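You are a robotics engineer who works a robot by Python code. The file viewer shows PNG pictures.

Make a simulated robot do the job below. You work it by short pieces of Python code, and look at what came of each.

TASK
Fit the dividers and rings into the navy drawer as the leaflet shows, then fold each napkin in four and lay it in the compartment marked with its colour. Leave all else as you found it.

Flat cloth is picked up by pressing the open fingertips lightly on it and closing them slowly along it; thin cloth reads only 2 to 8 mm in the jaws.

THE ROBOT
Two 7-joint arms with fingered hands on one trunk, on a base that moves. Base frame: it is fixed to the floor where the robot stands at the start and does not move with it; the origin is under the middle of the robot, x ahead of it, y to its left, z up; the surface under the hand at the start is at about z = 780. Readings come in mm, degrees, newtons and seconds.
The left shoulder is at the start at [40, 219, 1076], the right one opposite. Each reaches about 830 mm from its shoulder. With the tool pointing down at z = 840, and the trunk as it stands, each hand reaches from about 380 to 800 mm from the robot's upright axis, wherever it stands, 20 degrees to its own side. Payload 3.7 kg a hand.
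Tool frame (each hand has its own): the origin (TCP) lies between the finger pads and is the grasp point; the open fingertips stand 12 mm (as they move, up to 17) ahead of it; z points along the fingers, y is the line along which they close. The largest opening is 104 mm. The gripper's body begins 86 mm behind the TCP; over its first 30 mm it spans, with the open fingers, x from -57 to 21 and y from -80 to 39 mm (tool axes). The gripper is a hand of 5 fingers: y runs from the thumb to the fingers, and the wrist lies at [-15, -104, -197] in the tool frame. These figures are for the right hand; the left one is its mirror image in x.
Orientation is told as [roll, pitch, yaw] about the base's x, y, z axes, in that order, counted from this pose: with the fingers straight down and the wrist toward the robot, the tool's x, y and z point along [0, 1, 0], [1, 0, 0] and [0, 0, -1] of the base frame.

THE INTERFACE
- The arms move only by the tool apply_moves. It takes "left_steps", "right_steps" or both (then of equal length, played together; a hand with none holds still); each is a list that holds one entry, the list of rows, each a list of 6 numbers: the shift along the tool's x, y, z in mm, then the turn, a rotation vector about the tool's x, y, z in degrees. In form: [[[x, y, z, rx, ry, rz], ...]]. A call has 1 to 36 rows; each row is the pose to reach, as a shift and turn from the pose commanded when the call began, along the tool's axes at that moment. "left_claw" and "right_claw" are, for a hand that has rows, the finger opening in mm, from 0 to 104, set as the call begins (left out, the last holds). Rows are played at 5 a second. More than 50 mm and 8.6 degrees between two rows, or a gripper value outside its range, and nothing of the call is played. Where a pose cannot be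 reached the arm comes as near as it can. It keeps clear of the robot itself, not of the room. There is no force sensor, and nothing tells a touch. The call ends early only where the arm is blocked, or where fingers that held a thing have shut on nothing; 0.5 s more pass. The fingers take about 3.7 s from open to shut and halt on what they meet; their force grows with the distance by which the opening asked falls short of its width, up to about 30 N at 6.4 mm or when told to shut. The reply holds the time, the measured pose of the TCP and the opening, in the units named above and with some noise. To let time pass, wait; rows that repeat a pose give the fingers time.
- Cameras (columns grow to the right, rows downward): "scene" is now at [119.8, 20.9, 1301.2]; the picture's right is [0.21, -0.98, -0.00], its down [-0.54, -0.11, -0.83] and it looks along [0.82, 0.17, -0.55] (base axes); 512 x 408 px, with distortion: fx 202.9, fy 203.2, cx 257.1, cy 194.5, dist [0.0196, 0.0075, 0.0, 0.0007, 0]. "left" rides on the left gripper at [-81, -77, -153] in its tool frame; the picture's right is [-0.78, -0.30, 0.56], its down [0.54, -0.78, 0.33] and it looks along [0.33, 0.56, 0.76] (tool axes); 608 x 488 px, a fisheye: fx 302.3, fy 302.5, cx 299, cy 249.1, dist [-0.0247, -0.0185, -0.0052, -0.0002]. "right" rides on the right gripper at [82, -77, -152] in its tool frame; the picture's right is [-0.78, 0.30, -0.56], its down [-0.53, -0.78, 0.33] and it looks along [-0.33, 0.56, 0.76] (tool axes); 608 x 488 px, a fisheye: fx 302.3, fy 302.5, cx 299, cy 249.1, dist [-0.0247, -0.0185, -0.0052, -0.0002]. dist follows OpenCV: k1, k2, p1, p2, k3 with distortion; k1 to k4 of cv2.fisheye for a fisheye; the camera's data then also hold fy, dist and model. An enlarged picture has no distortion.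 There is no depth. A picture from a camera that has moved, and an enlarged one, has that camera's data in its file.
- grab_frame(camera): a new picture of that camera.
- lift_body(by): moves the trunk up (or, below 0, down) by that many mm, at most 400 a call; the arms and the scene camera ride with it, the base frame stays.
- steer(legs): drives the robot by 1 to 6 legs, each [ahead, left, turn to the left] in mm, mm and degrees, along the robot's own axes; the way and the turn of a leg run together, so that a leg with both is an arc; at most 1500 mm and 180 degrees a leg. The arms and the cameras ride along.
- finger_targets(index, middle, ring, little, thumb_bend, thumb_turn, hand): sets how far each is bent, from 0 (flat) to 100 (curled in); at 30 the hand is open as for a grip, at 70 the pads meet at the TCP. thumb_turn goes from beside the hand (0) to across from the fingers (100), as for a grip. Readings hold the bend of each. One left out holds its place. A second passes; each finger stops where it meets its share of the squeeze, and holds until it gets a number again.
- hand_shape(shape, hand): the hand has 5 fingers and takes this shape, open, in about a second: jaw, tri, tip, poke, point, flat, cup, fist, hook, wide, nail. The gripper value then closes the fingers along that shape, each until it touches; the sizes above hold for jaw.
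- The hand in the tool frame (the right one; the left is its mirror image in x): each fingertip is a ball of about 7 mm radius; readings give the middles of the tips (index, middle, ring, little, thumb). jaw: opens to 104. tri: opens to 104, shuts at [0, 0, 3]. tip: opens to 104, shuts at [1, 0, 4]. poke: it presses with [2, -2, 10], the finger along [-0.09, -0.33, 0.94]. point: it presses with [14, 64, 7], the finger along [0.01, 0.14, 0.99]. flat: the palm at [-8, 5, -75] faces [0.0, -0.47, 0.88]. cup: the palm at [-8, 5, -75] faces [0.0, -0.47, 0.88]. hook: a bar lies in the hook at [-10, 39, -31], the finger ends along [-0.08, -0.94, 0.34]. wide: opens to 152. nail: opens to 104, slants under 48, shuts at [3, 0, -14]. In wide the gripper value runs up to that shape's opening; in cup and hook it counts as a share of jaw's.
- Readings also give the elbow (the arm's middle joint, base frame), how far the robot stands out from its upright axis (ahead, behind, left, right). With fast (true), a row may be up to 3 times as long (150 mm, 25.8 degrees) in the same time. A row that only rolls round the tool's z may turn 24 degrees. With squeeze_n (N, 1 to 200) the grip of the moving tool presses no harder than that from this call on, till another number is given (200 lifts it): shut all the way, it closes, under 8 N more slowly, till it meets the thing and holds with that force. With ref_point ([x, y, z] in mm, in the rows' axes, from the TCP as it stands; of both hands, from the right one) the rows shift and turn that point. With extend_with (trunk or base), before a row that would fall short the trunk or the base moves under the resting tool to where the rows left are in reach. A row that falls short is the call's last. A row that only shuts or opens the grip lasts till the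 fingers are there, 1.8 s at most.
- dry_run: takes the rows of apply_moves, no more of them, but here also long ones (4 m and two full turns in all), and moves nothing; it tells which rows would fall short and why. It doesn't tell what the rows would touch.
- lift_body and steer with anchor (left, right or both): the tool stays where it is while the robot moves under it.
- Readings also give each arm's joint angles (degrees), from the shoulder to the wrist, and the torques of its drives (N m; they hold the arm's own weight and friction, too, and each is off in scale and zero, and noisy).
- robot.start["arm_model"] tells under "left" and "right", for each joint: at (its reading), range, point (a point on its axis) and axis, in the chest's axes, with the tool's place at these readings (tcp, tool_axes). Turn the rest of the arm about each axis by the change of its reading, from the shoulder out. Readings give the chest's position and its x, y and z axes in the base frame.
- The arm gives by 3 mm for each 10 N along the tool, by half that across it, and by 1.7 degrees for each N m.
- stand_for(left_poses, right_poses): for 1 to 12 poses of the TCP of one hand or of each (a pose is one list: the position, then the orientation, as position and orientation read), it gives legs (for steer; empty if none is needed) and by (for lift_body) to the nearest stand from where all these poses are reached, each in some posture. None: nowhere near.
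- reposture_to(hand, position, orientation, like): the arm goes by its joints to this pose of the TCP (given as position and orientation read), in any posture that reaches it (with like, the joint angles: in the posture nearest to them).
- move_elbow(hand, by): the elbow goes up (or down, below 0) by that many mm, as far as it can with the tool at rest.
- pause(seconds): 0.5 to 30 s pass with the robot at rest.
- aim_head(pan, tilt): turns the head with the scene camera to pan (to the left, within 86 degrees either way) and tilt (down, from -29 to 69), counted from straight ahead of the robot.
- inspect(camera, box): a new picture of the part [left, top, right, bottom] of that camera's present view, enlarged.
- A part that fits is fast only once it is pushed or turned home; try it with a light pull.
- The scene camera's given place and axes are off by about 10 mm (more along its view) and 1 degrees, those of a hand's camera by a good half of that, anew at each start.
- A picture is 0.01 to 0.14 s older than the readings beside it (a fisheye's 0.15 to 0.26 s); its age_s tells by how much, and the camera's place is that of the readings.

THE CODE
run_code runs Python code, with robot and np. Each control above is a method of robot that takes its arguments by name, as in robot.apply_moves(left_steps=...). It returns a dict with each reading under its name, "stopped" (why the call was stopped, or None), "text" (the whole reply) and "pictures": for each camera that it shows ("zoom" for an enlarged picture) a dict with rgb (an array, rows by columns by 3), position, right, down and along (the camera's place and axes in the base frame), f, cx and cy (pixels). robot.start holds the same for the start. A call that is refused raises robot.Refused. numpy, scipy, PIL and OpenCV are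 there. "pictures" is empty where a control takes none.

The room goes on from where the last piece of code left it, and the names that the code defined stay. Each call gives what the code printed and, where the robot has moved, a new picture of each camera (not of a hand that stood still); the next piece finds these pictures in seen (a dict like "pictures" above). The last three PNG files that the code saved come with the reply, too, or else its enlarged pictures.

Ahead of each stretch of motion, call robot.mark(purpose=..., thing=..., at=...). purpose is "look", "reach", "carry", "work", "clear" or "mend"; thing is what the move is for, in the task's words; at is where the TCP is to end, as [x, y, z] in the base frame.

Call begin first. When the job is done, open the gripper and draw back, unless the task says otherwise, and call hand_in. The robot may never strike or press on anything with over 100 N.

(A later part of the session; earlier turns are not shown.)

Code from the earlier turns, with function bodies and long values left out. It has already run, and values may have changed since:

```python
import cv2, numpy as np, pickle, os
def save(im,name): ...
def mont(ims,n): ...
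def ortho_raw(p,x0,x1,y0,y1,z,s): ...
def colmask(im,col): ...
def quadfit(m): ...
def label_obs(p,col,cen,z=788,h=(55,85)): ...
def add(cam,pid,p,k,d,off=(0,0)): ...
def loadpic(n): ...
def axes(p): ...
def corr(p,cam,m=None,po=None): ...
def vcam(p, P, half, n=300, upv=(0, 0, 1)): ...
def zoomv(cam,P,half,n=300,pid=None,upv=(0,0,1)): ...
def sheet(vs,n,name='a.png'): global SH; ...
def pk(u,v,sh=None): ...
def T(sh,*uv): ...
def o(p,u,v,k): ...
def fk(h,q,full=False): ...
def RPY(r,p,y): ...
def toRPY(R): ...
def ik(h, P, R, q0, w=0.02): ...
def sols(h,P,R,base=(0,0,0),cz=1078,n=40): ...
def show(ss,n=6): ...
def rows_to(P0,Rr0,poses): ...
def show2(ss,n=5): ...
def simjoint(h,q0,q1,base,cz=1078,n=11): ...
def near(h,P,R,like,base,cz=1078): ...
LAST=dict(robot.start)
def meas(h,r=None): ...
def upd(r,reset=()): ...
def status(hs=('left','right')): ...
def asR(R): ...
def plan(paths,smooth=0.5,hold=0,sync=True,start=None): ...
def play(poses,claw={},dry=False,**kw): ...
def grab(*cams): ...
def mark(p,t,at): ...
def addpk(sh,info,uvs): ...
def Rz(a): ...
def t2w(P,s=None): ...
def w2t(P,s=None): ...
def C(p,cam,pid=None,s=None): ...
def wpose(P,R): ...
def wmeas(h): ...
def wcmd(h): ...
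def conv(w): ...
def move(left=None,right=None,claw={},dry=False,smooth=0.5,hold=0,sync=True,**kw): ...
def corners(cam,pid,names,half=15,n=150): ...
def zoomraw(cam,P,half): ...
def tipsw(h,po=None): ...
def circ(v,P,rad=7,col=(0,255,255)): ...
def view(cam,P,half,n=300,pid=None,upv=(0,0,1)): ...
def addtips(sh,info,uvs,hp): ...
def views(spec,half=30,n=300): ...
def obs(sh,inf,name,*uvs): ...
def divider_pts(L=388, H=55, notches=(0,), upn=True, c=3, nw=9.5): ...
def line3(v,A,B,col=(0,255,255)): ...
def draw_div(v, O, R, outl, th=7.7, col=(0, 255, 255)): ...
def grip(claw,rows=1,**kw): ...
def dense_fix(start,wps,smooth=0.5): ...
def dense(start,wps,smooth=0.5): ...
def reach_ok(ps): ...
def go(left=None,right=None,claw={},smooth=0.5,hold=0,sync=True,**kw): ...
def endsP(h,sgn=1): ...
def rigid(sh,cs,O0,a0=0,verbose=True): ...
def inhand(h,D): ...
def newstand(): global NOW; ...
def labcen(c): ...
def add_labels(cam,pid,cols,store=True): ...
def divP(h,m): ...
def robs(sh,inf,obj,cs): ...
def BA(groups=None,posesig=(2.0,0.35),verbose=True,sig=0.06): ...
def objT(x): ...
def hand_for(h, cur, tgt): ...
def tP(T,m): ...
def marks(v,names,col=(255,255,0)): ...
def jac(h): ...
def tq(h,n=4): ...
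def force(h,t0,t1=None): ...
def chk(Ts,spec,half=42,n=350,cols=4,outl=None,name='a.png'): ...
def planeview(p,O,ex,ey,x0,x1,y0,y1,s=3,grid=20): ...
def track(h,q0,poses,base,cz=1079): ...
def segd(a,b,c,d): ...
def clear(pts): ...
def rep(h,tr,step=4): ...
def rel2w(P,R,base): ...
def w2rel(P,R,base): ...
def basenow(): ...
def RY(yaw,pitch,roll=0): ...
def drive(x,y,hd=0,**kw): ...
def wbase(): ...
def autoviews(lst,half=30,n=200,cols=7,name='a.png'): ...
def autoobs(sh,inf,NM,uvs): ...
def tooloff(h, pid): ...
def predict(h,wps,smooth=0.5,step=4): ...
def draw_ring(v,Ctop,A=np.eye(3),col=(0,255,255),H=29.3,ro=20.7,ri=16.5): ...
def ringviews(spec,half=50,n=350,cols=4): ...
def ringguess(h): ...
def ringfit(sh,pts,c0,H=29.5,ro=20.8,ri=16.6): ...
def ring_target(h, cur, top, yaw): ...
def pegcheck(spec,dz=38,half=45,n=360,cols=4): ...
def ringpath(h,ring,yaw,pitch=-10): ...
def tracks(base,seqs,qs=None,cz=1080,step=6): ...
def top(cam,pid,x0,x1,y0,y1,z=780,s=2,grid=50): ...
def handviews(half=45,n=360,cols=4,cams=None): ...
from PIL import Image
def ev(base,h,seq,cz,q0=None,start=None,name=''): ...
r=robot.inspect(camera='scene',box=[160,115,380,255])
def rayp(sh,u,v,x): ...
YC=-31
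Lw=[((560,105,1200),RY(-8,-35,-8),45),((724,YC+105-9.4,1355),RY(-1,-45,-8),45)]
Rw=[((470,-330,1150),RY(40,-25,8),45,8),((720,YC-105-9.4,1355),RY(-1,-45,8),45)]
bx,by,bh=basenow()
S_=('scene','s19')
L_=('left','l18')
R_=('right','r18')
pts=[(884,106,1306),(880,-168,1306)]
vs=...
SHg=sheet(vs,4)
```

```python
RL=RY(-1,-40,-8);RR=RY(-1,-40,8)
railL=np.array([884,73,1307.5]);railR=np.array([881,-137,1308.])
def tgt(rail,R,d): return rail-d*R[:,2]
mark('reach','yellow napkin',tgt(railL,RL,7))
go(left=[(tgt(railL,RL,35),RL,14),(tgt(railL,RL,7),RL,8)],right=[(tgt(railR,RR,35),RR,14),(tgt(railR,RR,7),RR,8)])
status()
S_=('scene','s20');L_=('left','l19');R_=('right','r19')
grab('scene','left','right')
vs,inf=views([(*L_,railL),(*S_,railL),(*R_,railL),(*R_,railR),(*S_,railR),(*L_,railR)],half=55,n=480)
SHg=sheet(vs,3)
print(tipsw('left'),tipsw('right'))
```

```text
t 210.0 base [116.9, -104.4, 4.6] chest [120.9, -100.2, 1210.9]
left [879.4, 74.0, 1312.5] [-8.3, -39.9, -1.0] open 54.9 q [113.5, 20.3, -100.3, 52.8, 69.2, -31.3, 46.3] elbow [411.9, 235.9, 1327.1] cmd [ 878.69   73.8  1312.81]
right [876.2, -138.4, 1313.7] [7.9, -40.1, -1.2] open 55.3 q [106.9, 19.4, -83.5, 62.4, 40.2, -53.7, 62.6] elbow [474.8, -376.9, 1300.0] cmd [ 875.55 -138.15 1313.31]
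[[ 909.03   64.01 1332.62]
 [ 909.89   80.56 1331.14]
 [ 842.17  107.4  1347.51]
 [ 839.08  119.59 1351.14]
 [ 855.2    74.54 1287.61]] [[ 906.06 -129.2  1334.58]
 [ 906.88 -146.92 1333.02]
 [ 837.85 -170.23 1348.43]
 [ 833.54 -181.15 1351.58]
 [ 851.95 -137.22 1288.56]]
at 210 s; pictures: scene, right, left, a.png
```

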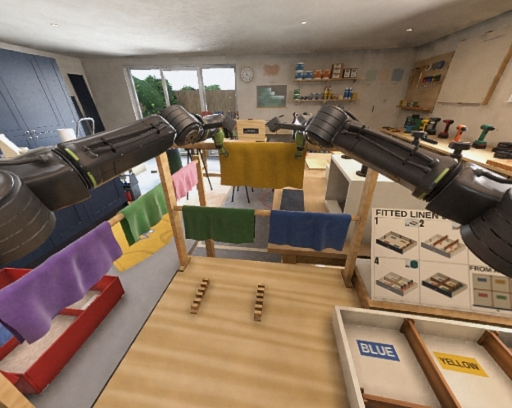

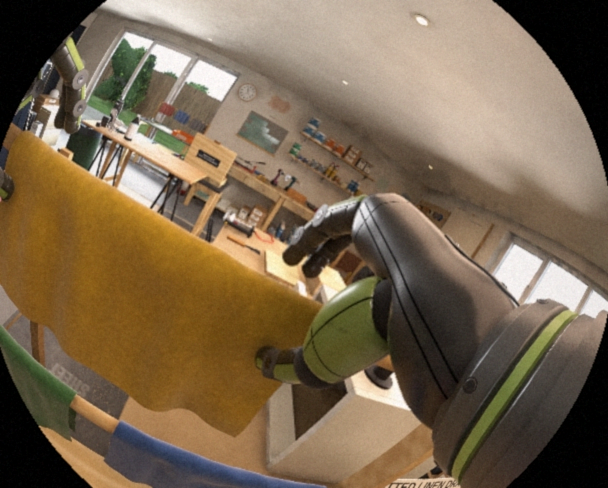

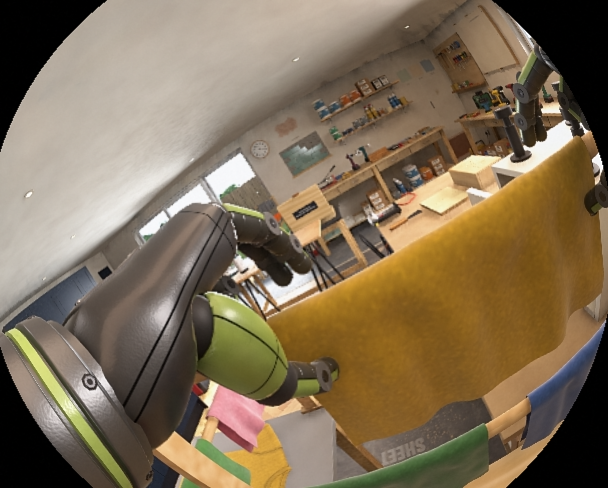

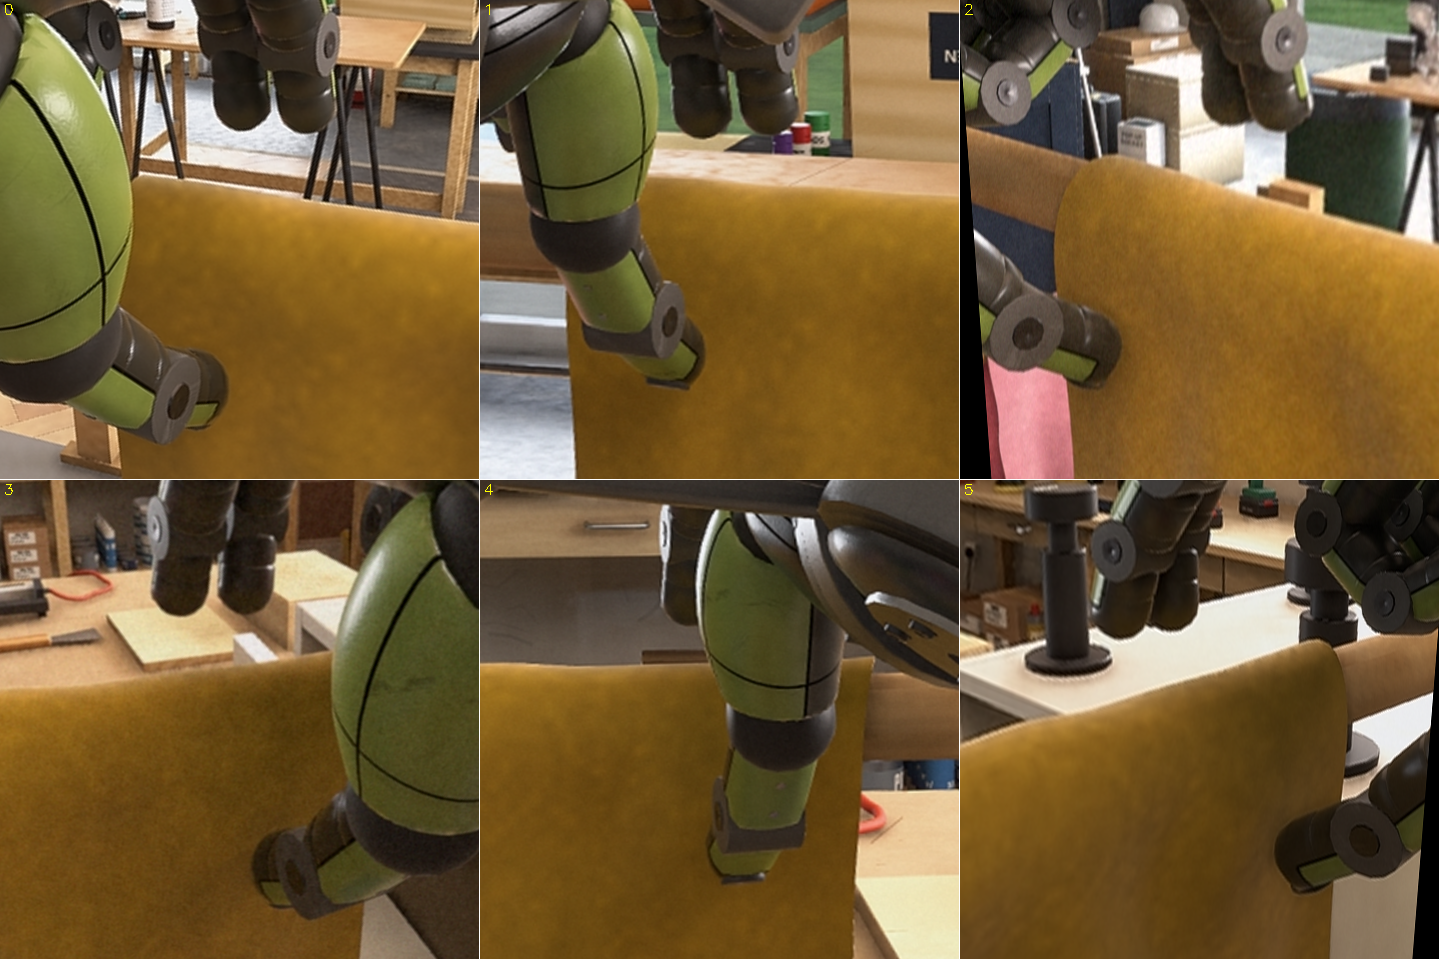

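```python
print('right top corner',T(SHg,(873,657),(1322,641)))
print('right edge mid',T(SHg,(869,716),(1346,690)))
TQ={h:np.array(LAST[h+'_joint torques']) for h in('left','right')}
mark('reach','yellow napkin',wmeas('left')[0])
grip({'left':0,'right':0},rows=2,squeeze_n=6)
status()
print([np.round(force(h,TQ[h]),1) for h in TQ])
grab('scene','left','right')
vs,inf=views([(*L_,railL),(*S_,railL),(*R_,railL),(*R_,railR),(*S_,railR),(*L_,railR)],half=55,n=480)
SHg=sheet(vs,3)
print(tipsw('left'),tipsw('right'))
```

```text
right top corner (array([ 873.66, -170.93, 1322.54]), [1.1, 1.1])
right edge mid (array([ 864.32, -169.11, 1311.87]), [0.2, 0.2])
t 212.9 base [116.8, -104.4, 4.6] chest [120.2, -100.3, 1211.0]
left [878.8, 74.6, 1315.8] [-8.4, -40.2, -0.9] open 7.9 q [113.6, 20.2, -100.3, 52.6, 69.3, -31.2, 46.1] elbow [412.0, 236.1, 1328.1] cmd [ 878.69   73.8  1312.81]
right [875.3, -139.2, 1314.7] [7.9, -40.2, -1.3] open 13.7 q [106.9, 19.4, -83.5, 62.3, 40.2, -53.7, 62.5] elbow [474.8, -376.9, 1300.0] cmd [ 875.55 -138.15 1313.31]
[array([-5. ,  2.7,  3.9]), array([-2.1, -1.7,  2. ])]
[[ 891.44   64.56 1320.43]
 [ 895.33   81.27 1318.93]
 [ 837.68  108.68 1355.4 ]
 [ 834.7   120.41 1356.82]
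 [ 868.4    73.93 1301.08]] [[ 890.94 -130.02 1322.53]
 [ 891.77 -146.88 1320.48]
 [ 832.51 -171.04 1354.94]
 [ 829.61 -183.69 1356.49]
 [ 863.7  -138.09 1298.61]]
at 215 s; pictures: scene, right, left, a.png
```

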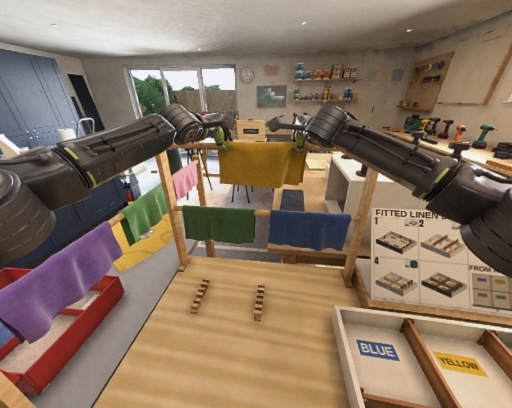

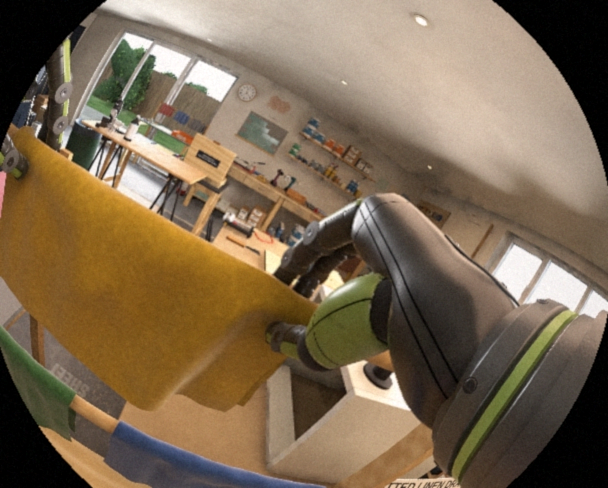

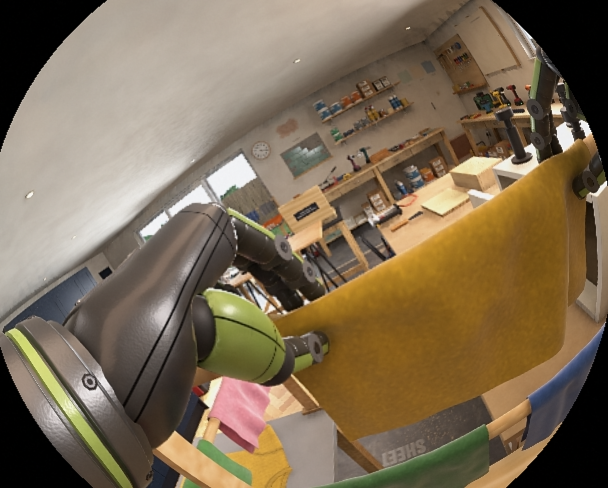

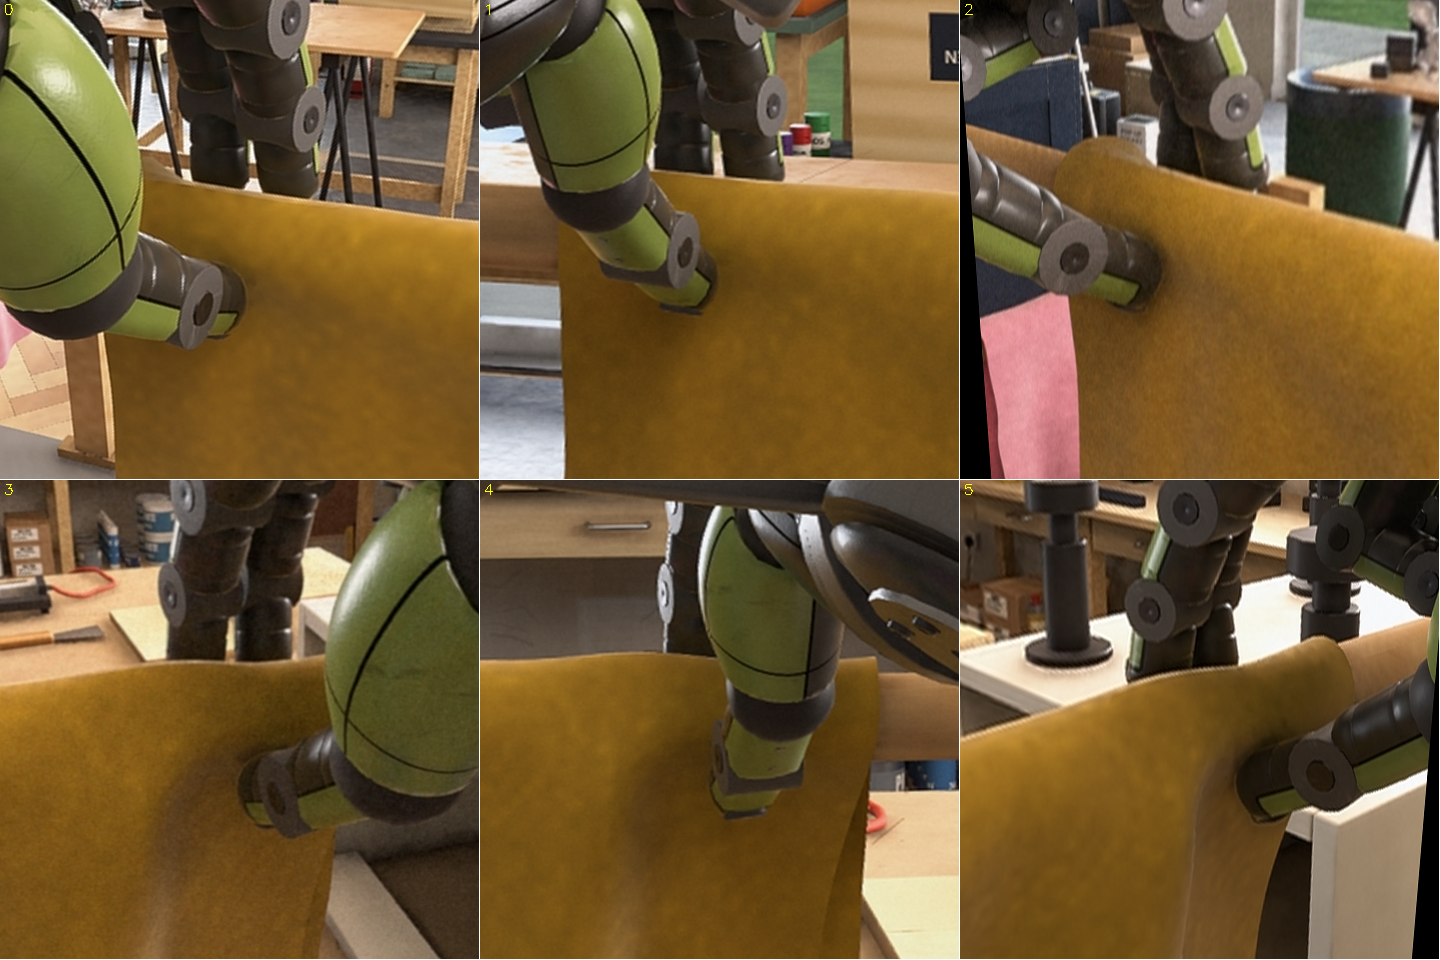

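```python
mark('work','yellow napkin',tgt(railL,RL,36))
r=go(left=[(tgt(railL,RL,22),RL,1.5),(tgt(railL,RL,36),RL,4)],right=[(tgt(railR,RR,22),RR,1.5),(tgt(railR,RR,36),RR,4)],claw={'left':0,'right':0},squeeze_n=8)
status()
print([np.round(force(h,TQ[h]),1) for h in TQ])
S_=('scene','s21');L_=('left','l20');R_=('right','r20')
grab('scene','left','right')
pl,pr=wmeas('left')[0],wmeas('right')[0]
vs,inf=views([(*L_,pl),(*S_,pl),(*R_,pl),(*R_,pr),(*S_,pr),(*L_,pr)],half=55,n=480)
SHg=sheet(vs,3)
print(tipsw('left'),tipsw('right'))
```

```text
t 219.1 base [116.9, -104.4, 4.6] chest [121.0, -100.1, 1211.0]
left [861.7, 77.6, 1334.7] [-8.3, -39.9, -1.0] open 1.1 q [117.1, 22.6, -101.6, 57.0, 70.4, -33.3, 47.5] elbow [399.1, 248.0, 1342.8] cmd [ 860.31   78.16 1334.81]
right [858.1, -142.1, 1334.8] [7.9, -40.1, -1.2] open 8.1 q [109.7, 21.2, -83.7, 66.1, 42.4, -56.6, 62.6] elbow [469.2, -387.1, 1313.1] cmd [ 857.02 -141.85 1335.31]
[array([-7.1,  1.4,  0.2]), array([-2.6, -1.4, -0.7])]
[[ 867.77   69.46 1335.48]
 [ 867.82   84.92 1334.33]
 [ 821.24  112.87 1378.75]
 [ 816.96  125.73 1380.86]
 [ 858.71   77.57 1328.39]] [[ 866.67 -133.33 1338.26]
 [ 868.35 -149.29 1336.8 ]
 [ 814.74 -174.59 1379.04]
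 [ 811.67 -187.02 1381.14]
 [ 854.02 -141.39 1329.02]]
at 221 s; pictures: scene, right, left, a.png
```

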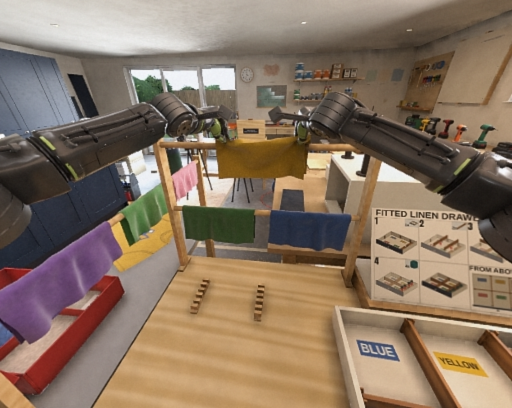

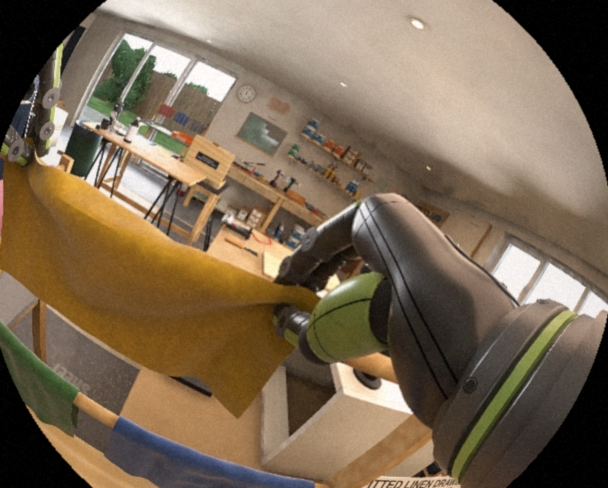

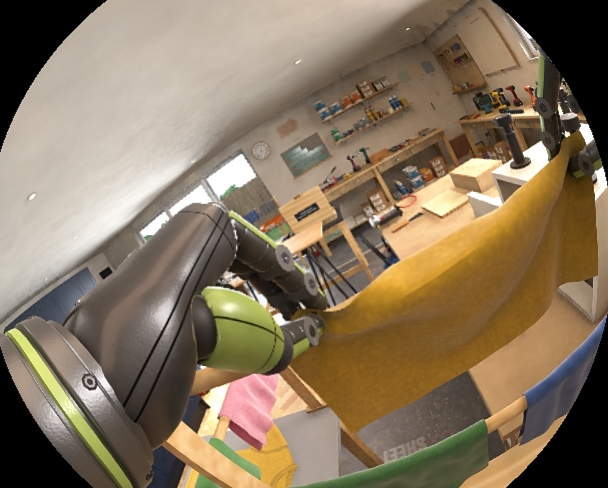

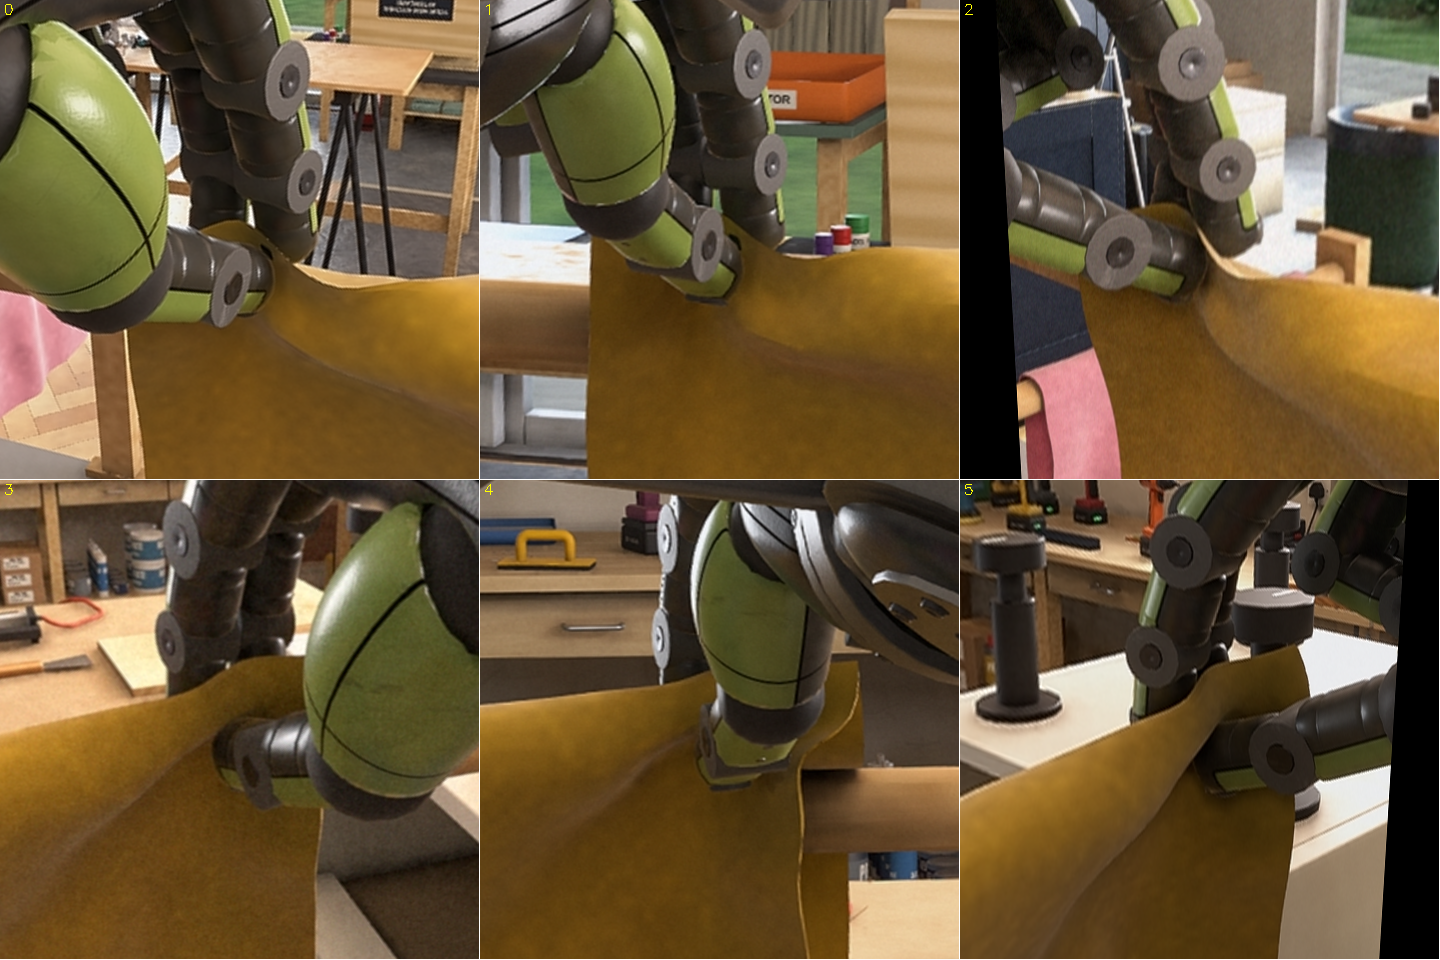

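```python
mark('carry','yellow napkin',[670,-40,1440])
yl,yr=78.0,-142.0
go(left=[((850,yl,1385),RL,14),((805,yl,1432),RL,18),((770,yl,1440),RL,18)],right=[((847,yr,1385),RR,14),((802,yr,1432),RR,18),((767,yr,1440),RR,18)],claw={'left':0,'right':0},squeeze_n=11)
status()
grab('scene');save(np.array(Image.fromarray(robot.inspect(camera='scene',box=[170,70,350,220])['pictures']['zoom']['rgb']).resize((1080,900))),'z1.png')
```

```text
t 223.2 base [116.9, -104.4, 4.6] chest [120.5, -100.0, 1210.8]
left [769.8, 78.0, 1439.4] [-7.7, -40.0, -1.2] open 0.0 q [130.3, 29.1, -97.4, 69.0, 75.8, -47.7, 46.5] elbow [348.0, 276.0, 1393.0] cmd [ 769.13   77.8  1440.  ]
right [766.4, -142.0, 1439.1] [7.8, -40.2, -1.1] open 7.2 q [121.4, 23.4, -78.5, 74.6, 51.0, -71.5, 59.2] elbow [438.0, -401.9, 1367.9] cmd [ 766.02 -142.2  1440.  ]
at 224 s; pictures: scene, right, left, z1.png
```

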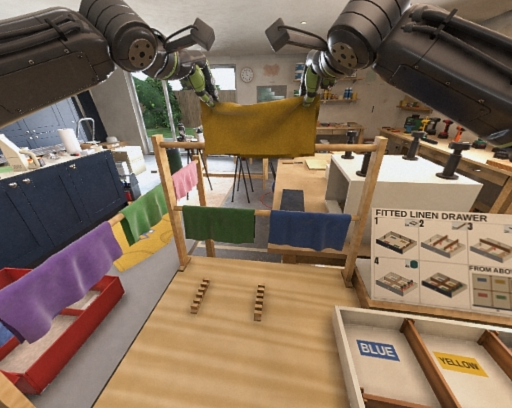

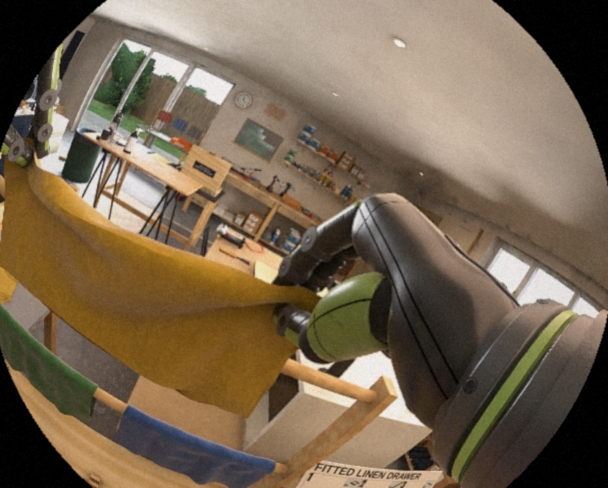

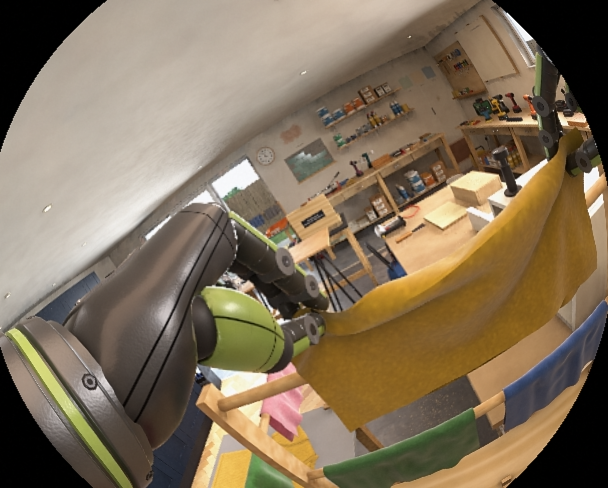

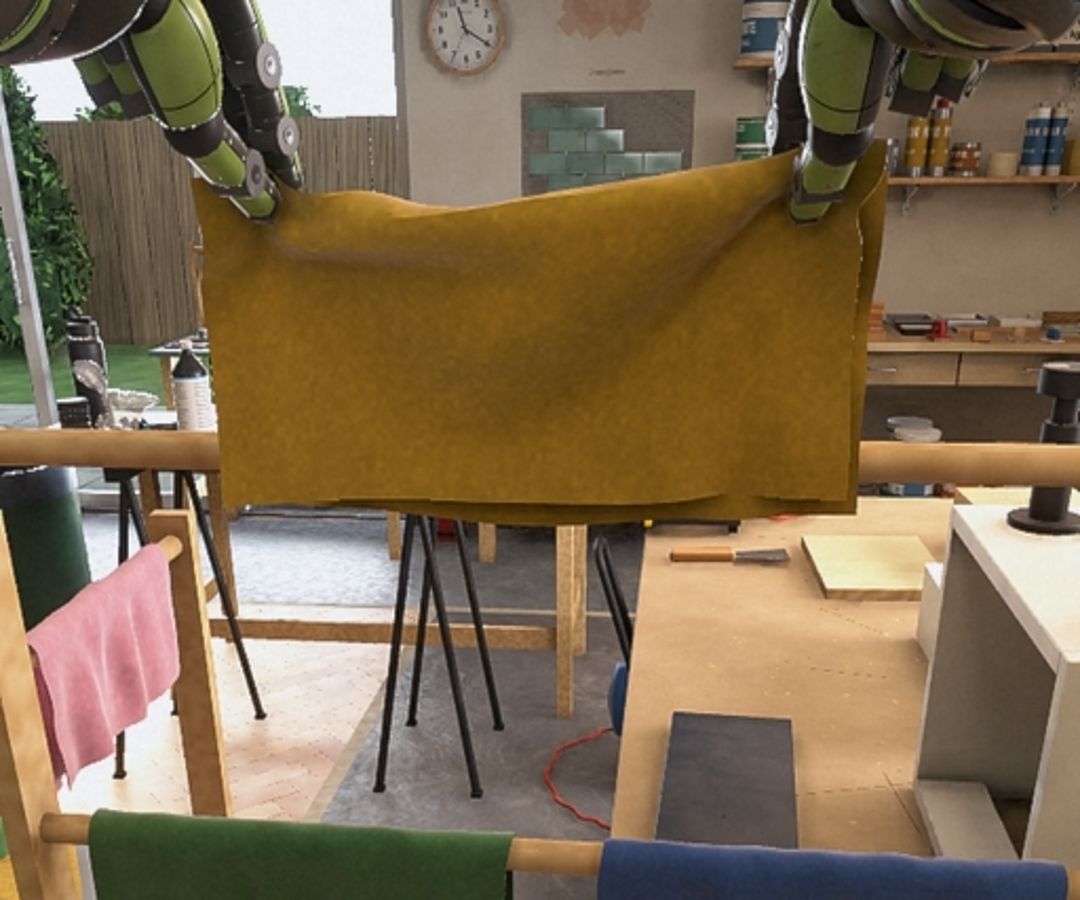

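```python
mark('carry','yellow napkin',[650,-10,960])
bx,by,bh=basenow()
drive(bx-105*np.cos(np.radians(bh)),by-105*np.sin(np.radians(bh)),bh)
upd(robot.lift_body(by=-130),('left','right'))
upd(robot.aim_head(pan=0,tilt=45))
status()
yc=-10;hs=112
def two(pts,yc,hs):
    L=[((x,yc+hs,z),RY(0,p,-ro),v) for x,z,p,ro,v in pts];R=[((x,yc-hs,z),RY(0,p,ro),v) for x,z,p,ro,v in pts];return L,R
L1,R1=two([(655,965,-32,6,35)],yc,hs)
L2,R2=two([(655,965,-32,6,35),(640,922,-32,6,18),(600,897,-33,6,16),(470,805,-41,5,16)],yc,hs)
predict('left',L2);predict('right',R2)
print(reach_ok(plan({'left':conv(L2),'right':conv(R2)})))
```

```text
base [  15.6 -109.1    4.8]
t 229.9 base [13.0, -107.5, 4.8] chest [16.1, -109.2, 1080.3]
left [665.4, 68.7, 1309.4] [-7.7, -39.9, -1.2] open 0.0 q [130.3, 28.9, -97.2, 68.8, 76.0, -47.8, 46.2] elbow [244.9, 266.9, 1261.9] cmd [ 665.1   68.8 1310.5]
right [662.1, -150.8, 1309.9] [7.8, -40.1, -1.1] open 7.2 q [121.6, 23.2, -78.5, 74.2, 51.2, -71.5, 59.0] elbow [334.2, -409.0, 1238.9] cmd [ 661.8 -150.5 1310.6]
left min clear 64 max err 0.0
   q [130.  29. -97.  69.  76. -48.  47.] elbow [ 245.  269. 1261.] clear 148
   q [ 123.   38. -104.   89.   58.  -44.   66.] elbow [ 242.  312. 1217.] clear 109
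   q [ 111.   43. -107.   98.   38.  -43.   81.] elbow [ 250.  335. 1159.] clear 72
   q [  98.   45. -107.  102.   21.  -44.   92.] elbow [ 253.  344. 1106.] clear 65
   q [  91.   51. -107.  112.    8.  -50.   99.] elbow [ 232.  364. 1078.] clear 76
   q [  83.   55. -108.  122.   -8.  -57.  105.] elbow [ 209.  378. 1048.] clear 98
   q [  74.   58. -111.  128.  -24.  -65.  111.] elbow [ 189.  386. 1020.] clear 122
   q [  69.   59. -113.  129.  -32.  -68.  113.] elbow [ 180.  388. 1007.] clear 135
right min clear 476 max err 0.0
   q [121.  23. -79.  75.  51. -72.  59.] elbow [ 336. -410. 1237.] clear 559
   q [111.  29. -84.  92.  42. -73.  74.] elbow [ 352. -437. 1184.] clear 512
   q [ 99.  30. -90. 100.  30. -72.  86.] elbow [ 366. -441. 1124.] clear 486
   q [ 89.  29. -95. 102.  18. -72.  95.] elbow [ 371. -438. 1073.] clear 476
   q [ 85.  31. -99. 112.  10. -79. 101.] elbow [ 367. -445. 1049.] clear 476
   q [  79.   30. -104.  119.   -1.  -89.  107.] elbow [ 363. -442. 1019.] clear 478
   q [  73.   27. -110.  124.  -13. -100.  111.] elbow [ 359. -429.  985.] clear 485
   q [  69.   25. -114.  125.  -19. -105.  112.] elbow [ 355. -420.  966.] clear 490
True
at 230 s; pictures: scene, right, left
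```

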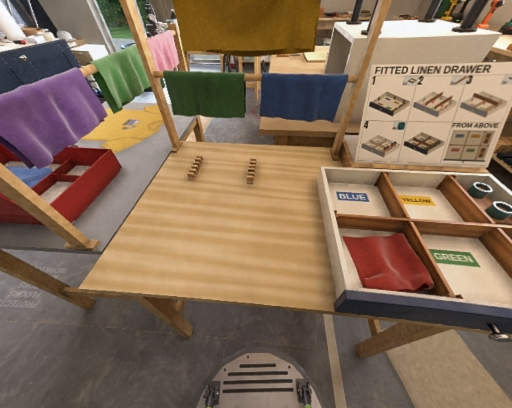

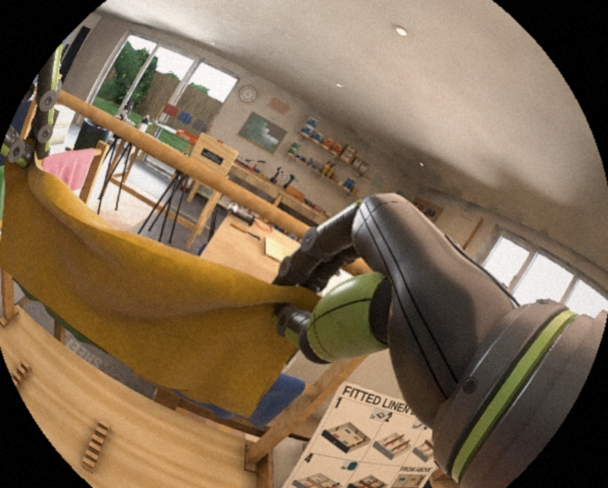

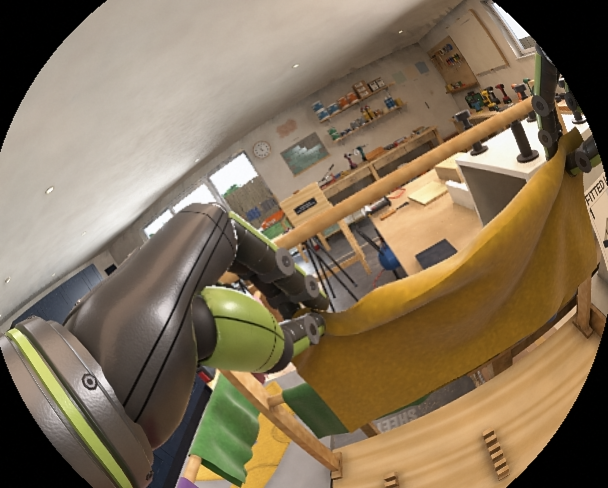

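```python
yc=0;hs=112
mark('carry','yellow napkin',[650,0,945])
L1,R1=two([(655,1000,-32,7,38),(650,945,-32,7,22)],yc,hs)
go(left=L1,right=R1)
status()
L2,R2=two([(640,920,-32,7,14),(595,897,-33,7,16),(475,805,-38,7,16)],yc,hs)
predict('left',L2,step=5);predict('right',R2,step=5)
S_=('scene','s22');L_=('left','l21');R_=('right','r21')
grab('scene','left','right')
vs,inf=views([(*S_,(650,0,880))],half=190,n=900)
SHg=sheet(vs,1)
```

```text
t 233.4 base [13.0, -107.5, 4.8] chest [16.2, -108.7, 1079.6]
left [650.1, 112.2, 943.9] [-7.1, -32.0, 0.0] open 0.0 q [97.9, 46.7, -105.6, 99.8, 23.1, -40.8, 88.6] elbow [247.1, 348.9, 1103.8] cmd [649.15 111.86 945.  ]
right [650.5, -112.7, 944.0] [6.8, -32.0, 0.0] open 7.4 q [89.9, 28.1, -94.6, 100.1, 19.4, -70.7, 93.8] elbow [372.1, -430.8, 1076.1] cmd [ 649.04 -112.14  945.  ]
left min clear 61 max err 0.0
   q [  98.   47. -106.  100.   23.  -41.   89.] elbow [ 248.  350. 1105.] clear 61
   q [  90.   53. -105.  112.    9.  -47.   96.] elbow [ 223.  371. 1074.] clear 75
   q [  80.   59. -105.  123.   -9.  -54.  105.] elbow [ 192.  388. 1041.] clear 104
   q [  69.   62. -109.  129.  -28.  -61.  112.] elbow [ 165.  397. 1012.] clear 137
   q [  68.   62. -109.  129.  -28.  -61.  112.] elbow [ 164.  397. 1011.] clear 138
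right min clear 469 max err 0.0
   q [ 90.  28. -95. 101.  19. -71.  94.] elbow [ 373. -431. 1076.] clear 470
   q [ 85.  30. -98. 111.  11. -79. 101.] elbow [ 369. -439. 1049.] clear 470
   q [  78.   29. -104.  120.   -2.  -90.  108.] elbow [ 364. -436. 1013.] clear 473
   q [  70.   26. -111.  124.  -14. -100.  112.] elbow [ 357. -422.  971.] clear 484
   q [  70.   26. -111.  124.  -15. -101.  112.] elbow [ 357. -421.  970.] clear 485
at 234 s; pictures: scene, right, left, a.png
```

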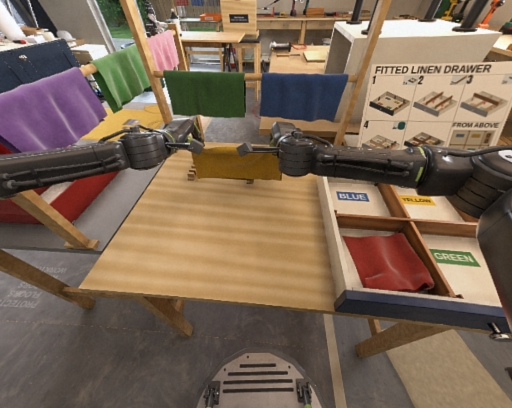

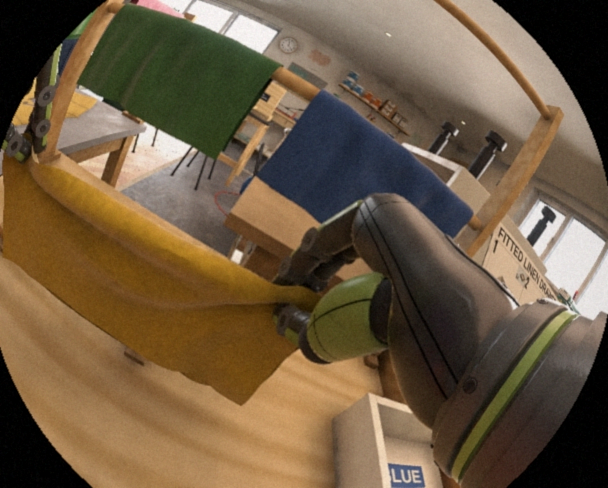

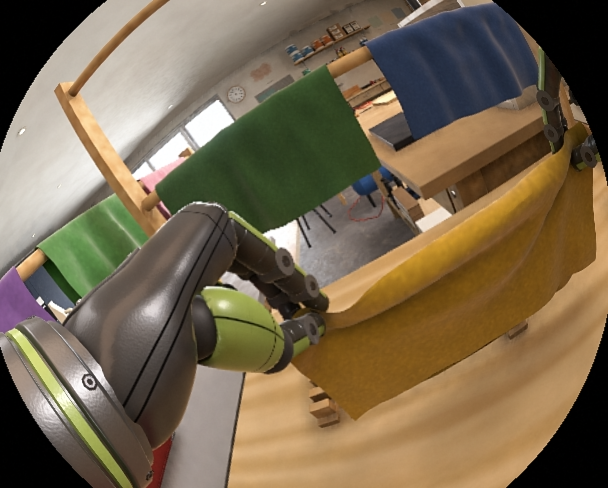

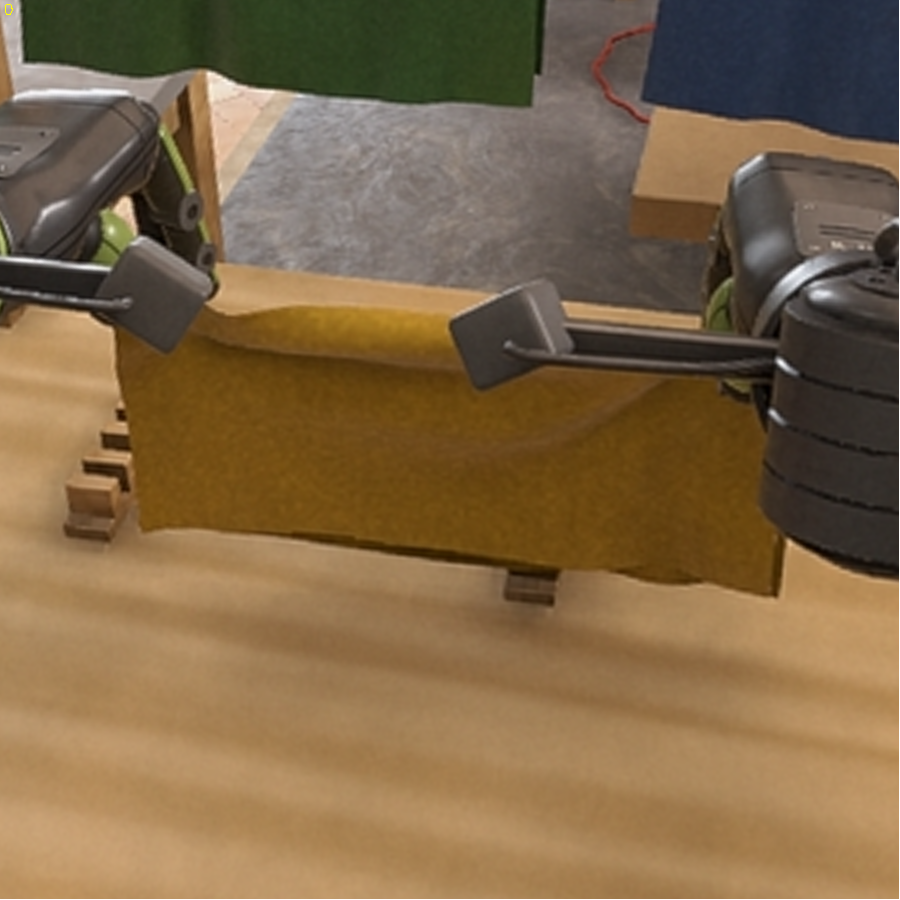

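```python
mark('work','yellow napkin',[470,0,805])
L2,R2=two([(622,922,-32,7,15),(585,897,-33,7,16),(490,820,-38,7,16),(465,805,-39,7,12)],yc,hs)
go(left=L2,right=R2)
status()
S_=('scene','s23');L_=('left','l22');R_=('right','r22')
grab('scene','left','right')
save(top(*S_,400,700,-200,200,z=782,s=3,grid=50),'a.png')
```

```text
t 237.7 base [13.0, -107.5, 4.8] chest [15.3, -108.8, 1080.4]
left [464.7, 112.7, 804.3] [-6.9, -38.9, 0.0] open 0.0 q [66.4, 63.0, -108.8, 129.5, -31.5, -62.0, 113.2] elbow [157.1, 397.8, 1007.9] cmd [464.15 111.95 805.  ]
right [465.9, -112.1, 803.4] [7.2, -39.0, -0.2] open 7.4 q [68.8, 25.2, -112.7, 124.6, -17.2, -102.5, 112.8] elbow [354.1, -419.2, 963.8] cmd [ 464.04 -112.05  805.  ]
at 238 s; pictures: scene, right, left, a.png
```

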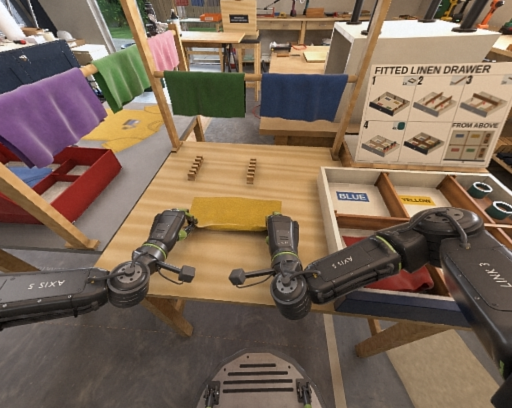

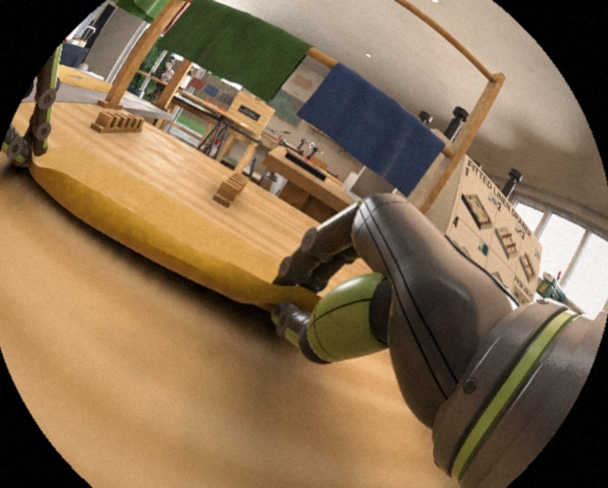

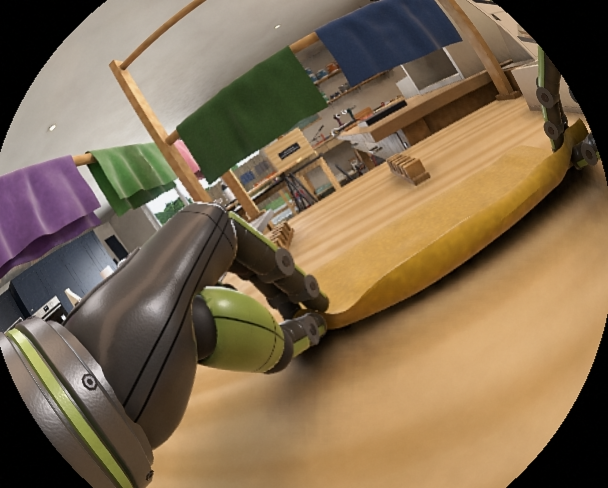

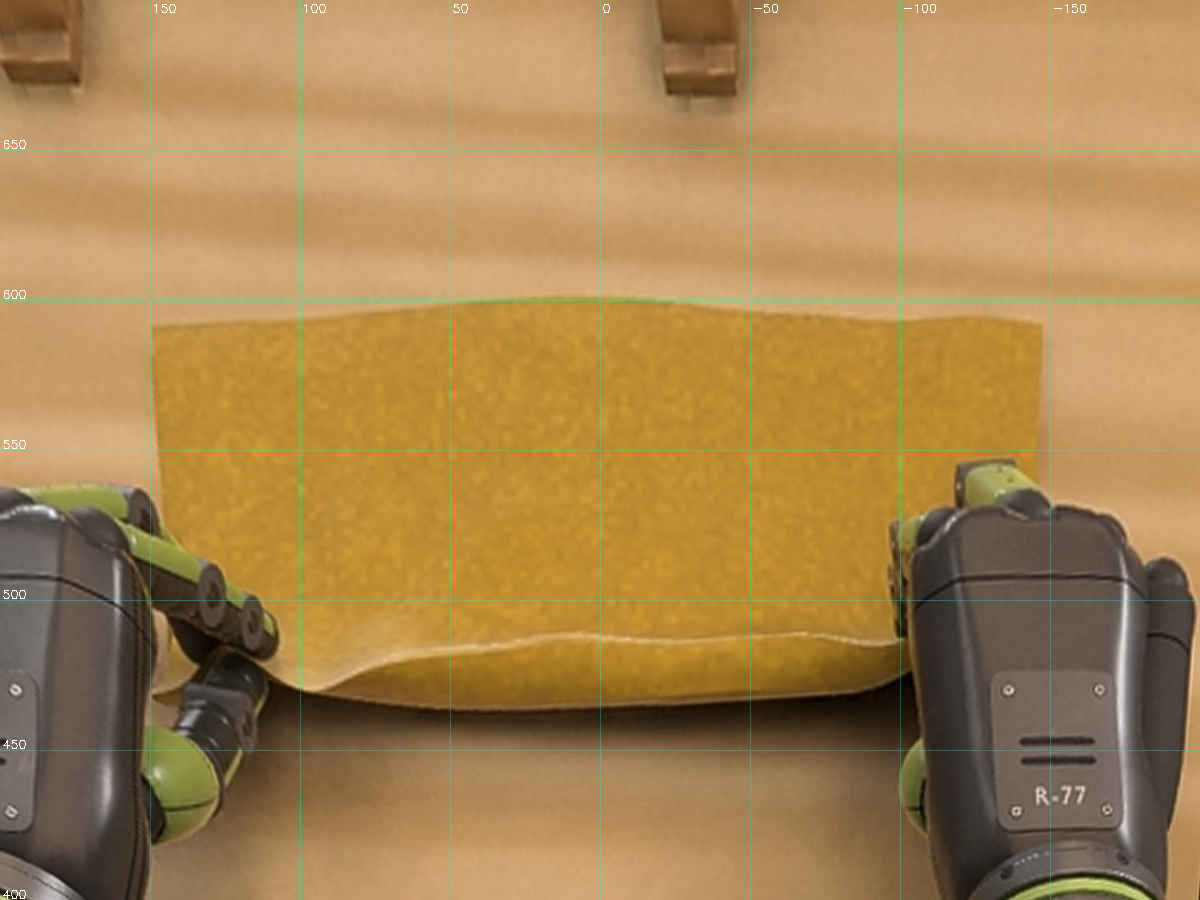

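```python
PL,RLc=wcmd('left');PR,RRc=wcmd('right')
Lw=[(PL,RLc,-3),(PL-45*RLc[:,2],RLc,12),((450,185,920),RY(-10,-30,-7),20)]
Rw=[(PR,RRc,-3),(PR-45*RRc[:,2],RRc,12),((455,-105,880),RY(15,-28,5),20)]
Rw2=[((510,-40,890),RY(60,-10,0),25,8),((528,0,850),RY(90,0),20,8)]
predict('right',Rw+Rw2)
ps=plan({'right':conv(Rw+Rw2)});print(reach_ok(ps))
```

```text
right min clear 423 max err 0.0
   q [  69.   25. -113.  125.  -17. -103.  112.] elbow [ 355. -418.  966.] clear 487
   q [  69.   25. -112.  128.  -17. -105.  112.] elbow [ 356. -419.  968.] clear 491
   q [  77.   31. -106.  137.   -3.  -98.  105.] elbow [ 359. -444. 1009.] clear 508
   q [  93.   37. -102.  124.   30.  -55.   79.] elbow [ 352. -476. 1088.] clear 508
   q [ 107.   24. -115.   96.   96.  -26.    9.] elbow [ 369. -412. 1156.] clear 475
   q [  93.   13. -102.   72.  118.  -49.  -37.] elbow [ 390. -351. 1092.] clear 423
   q [  93.   13. -102.   72.  118.  -49.  -37.] elbow [ 390. -351. 1092.] clear 423
True
at 238 s; pictures: scene
```

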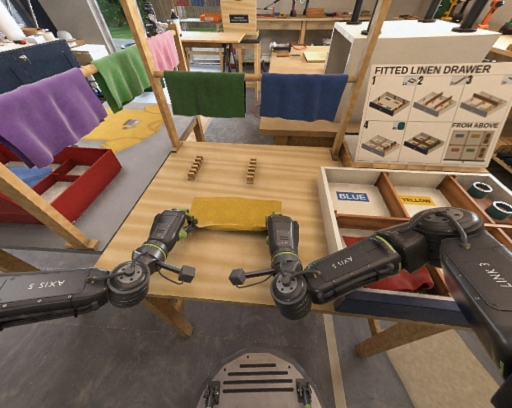

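```python
mark('clear','yellow napkin',[455,-105,880])
go(left=Lw,right=Rw,claw={'left':26,'right':26},sync=False)
status()
S_=('scene','s24');L_=('left','l23');R_=('right','r23')
grab('scene','left','right')
save(top(*S_,400,700,-200,200,z=782,s=3,grid=50),'a.png')
```

```text
t 242.2 base [13.0, -107.5, 4.8] chest [15.4, -108.7, 1081.6]
left [450.2, 184.6, 918.3] [-7.1, -30.1, -9.9] open 26.5 q [89.4, 87.9, -100.5, 133.3, 26.2, -28.1, 69.4] elbow [40.0, 430.0, 1076.0] cmd [449.19 184.96 920.  ]
right [455.8, -105.6, 877.6] [5.0, -28.2, 14.9] open 27.2 q [82.0, 35.1, -101.9, 135.9, 7.7, -85.5, 100.1] elbow [354.0, -466.9, 1037.9] cmd [ 454.04 -105.04  880.  ]
at 242 s; pictures: scene, right, left, a.png
```

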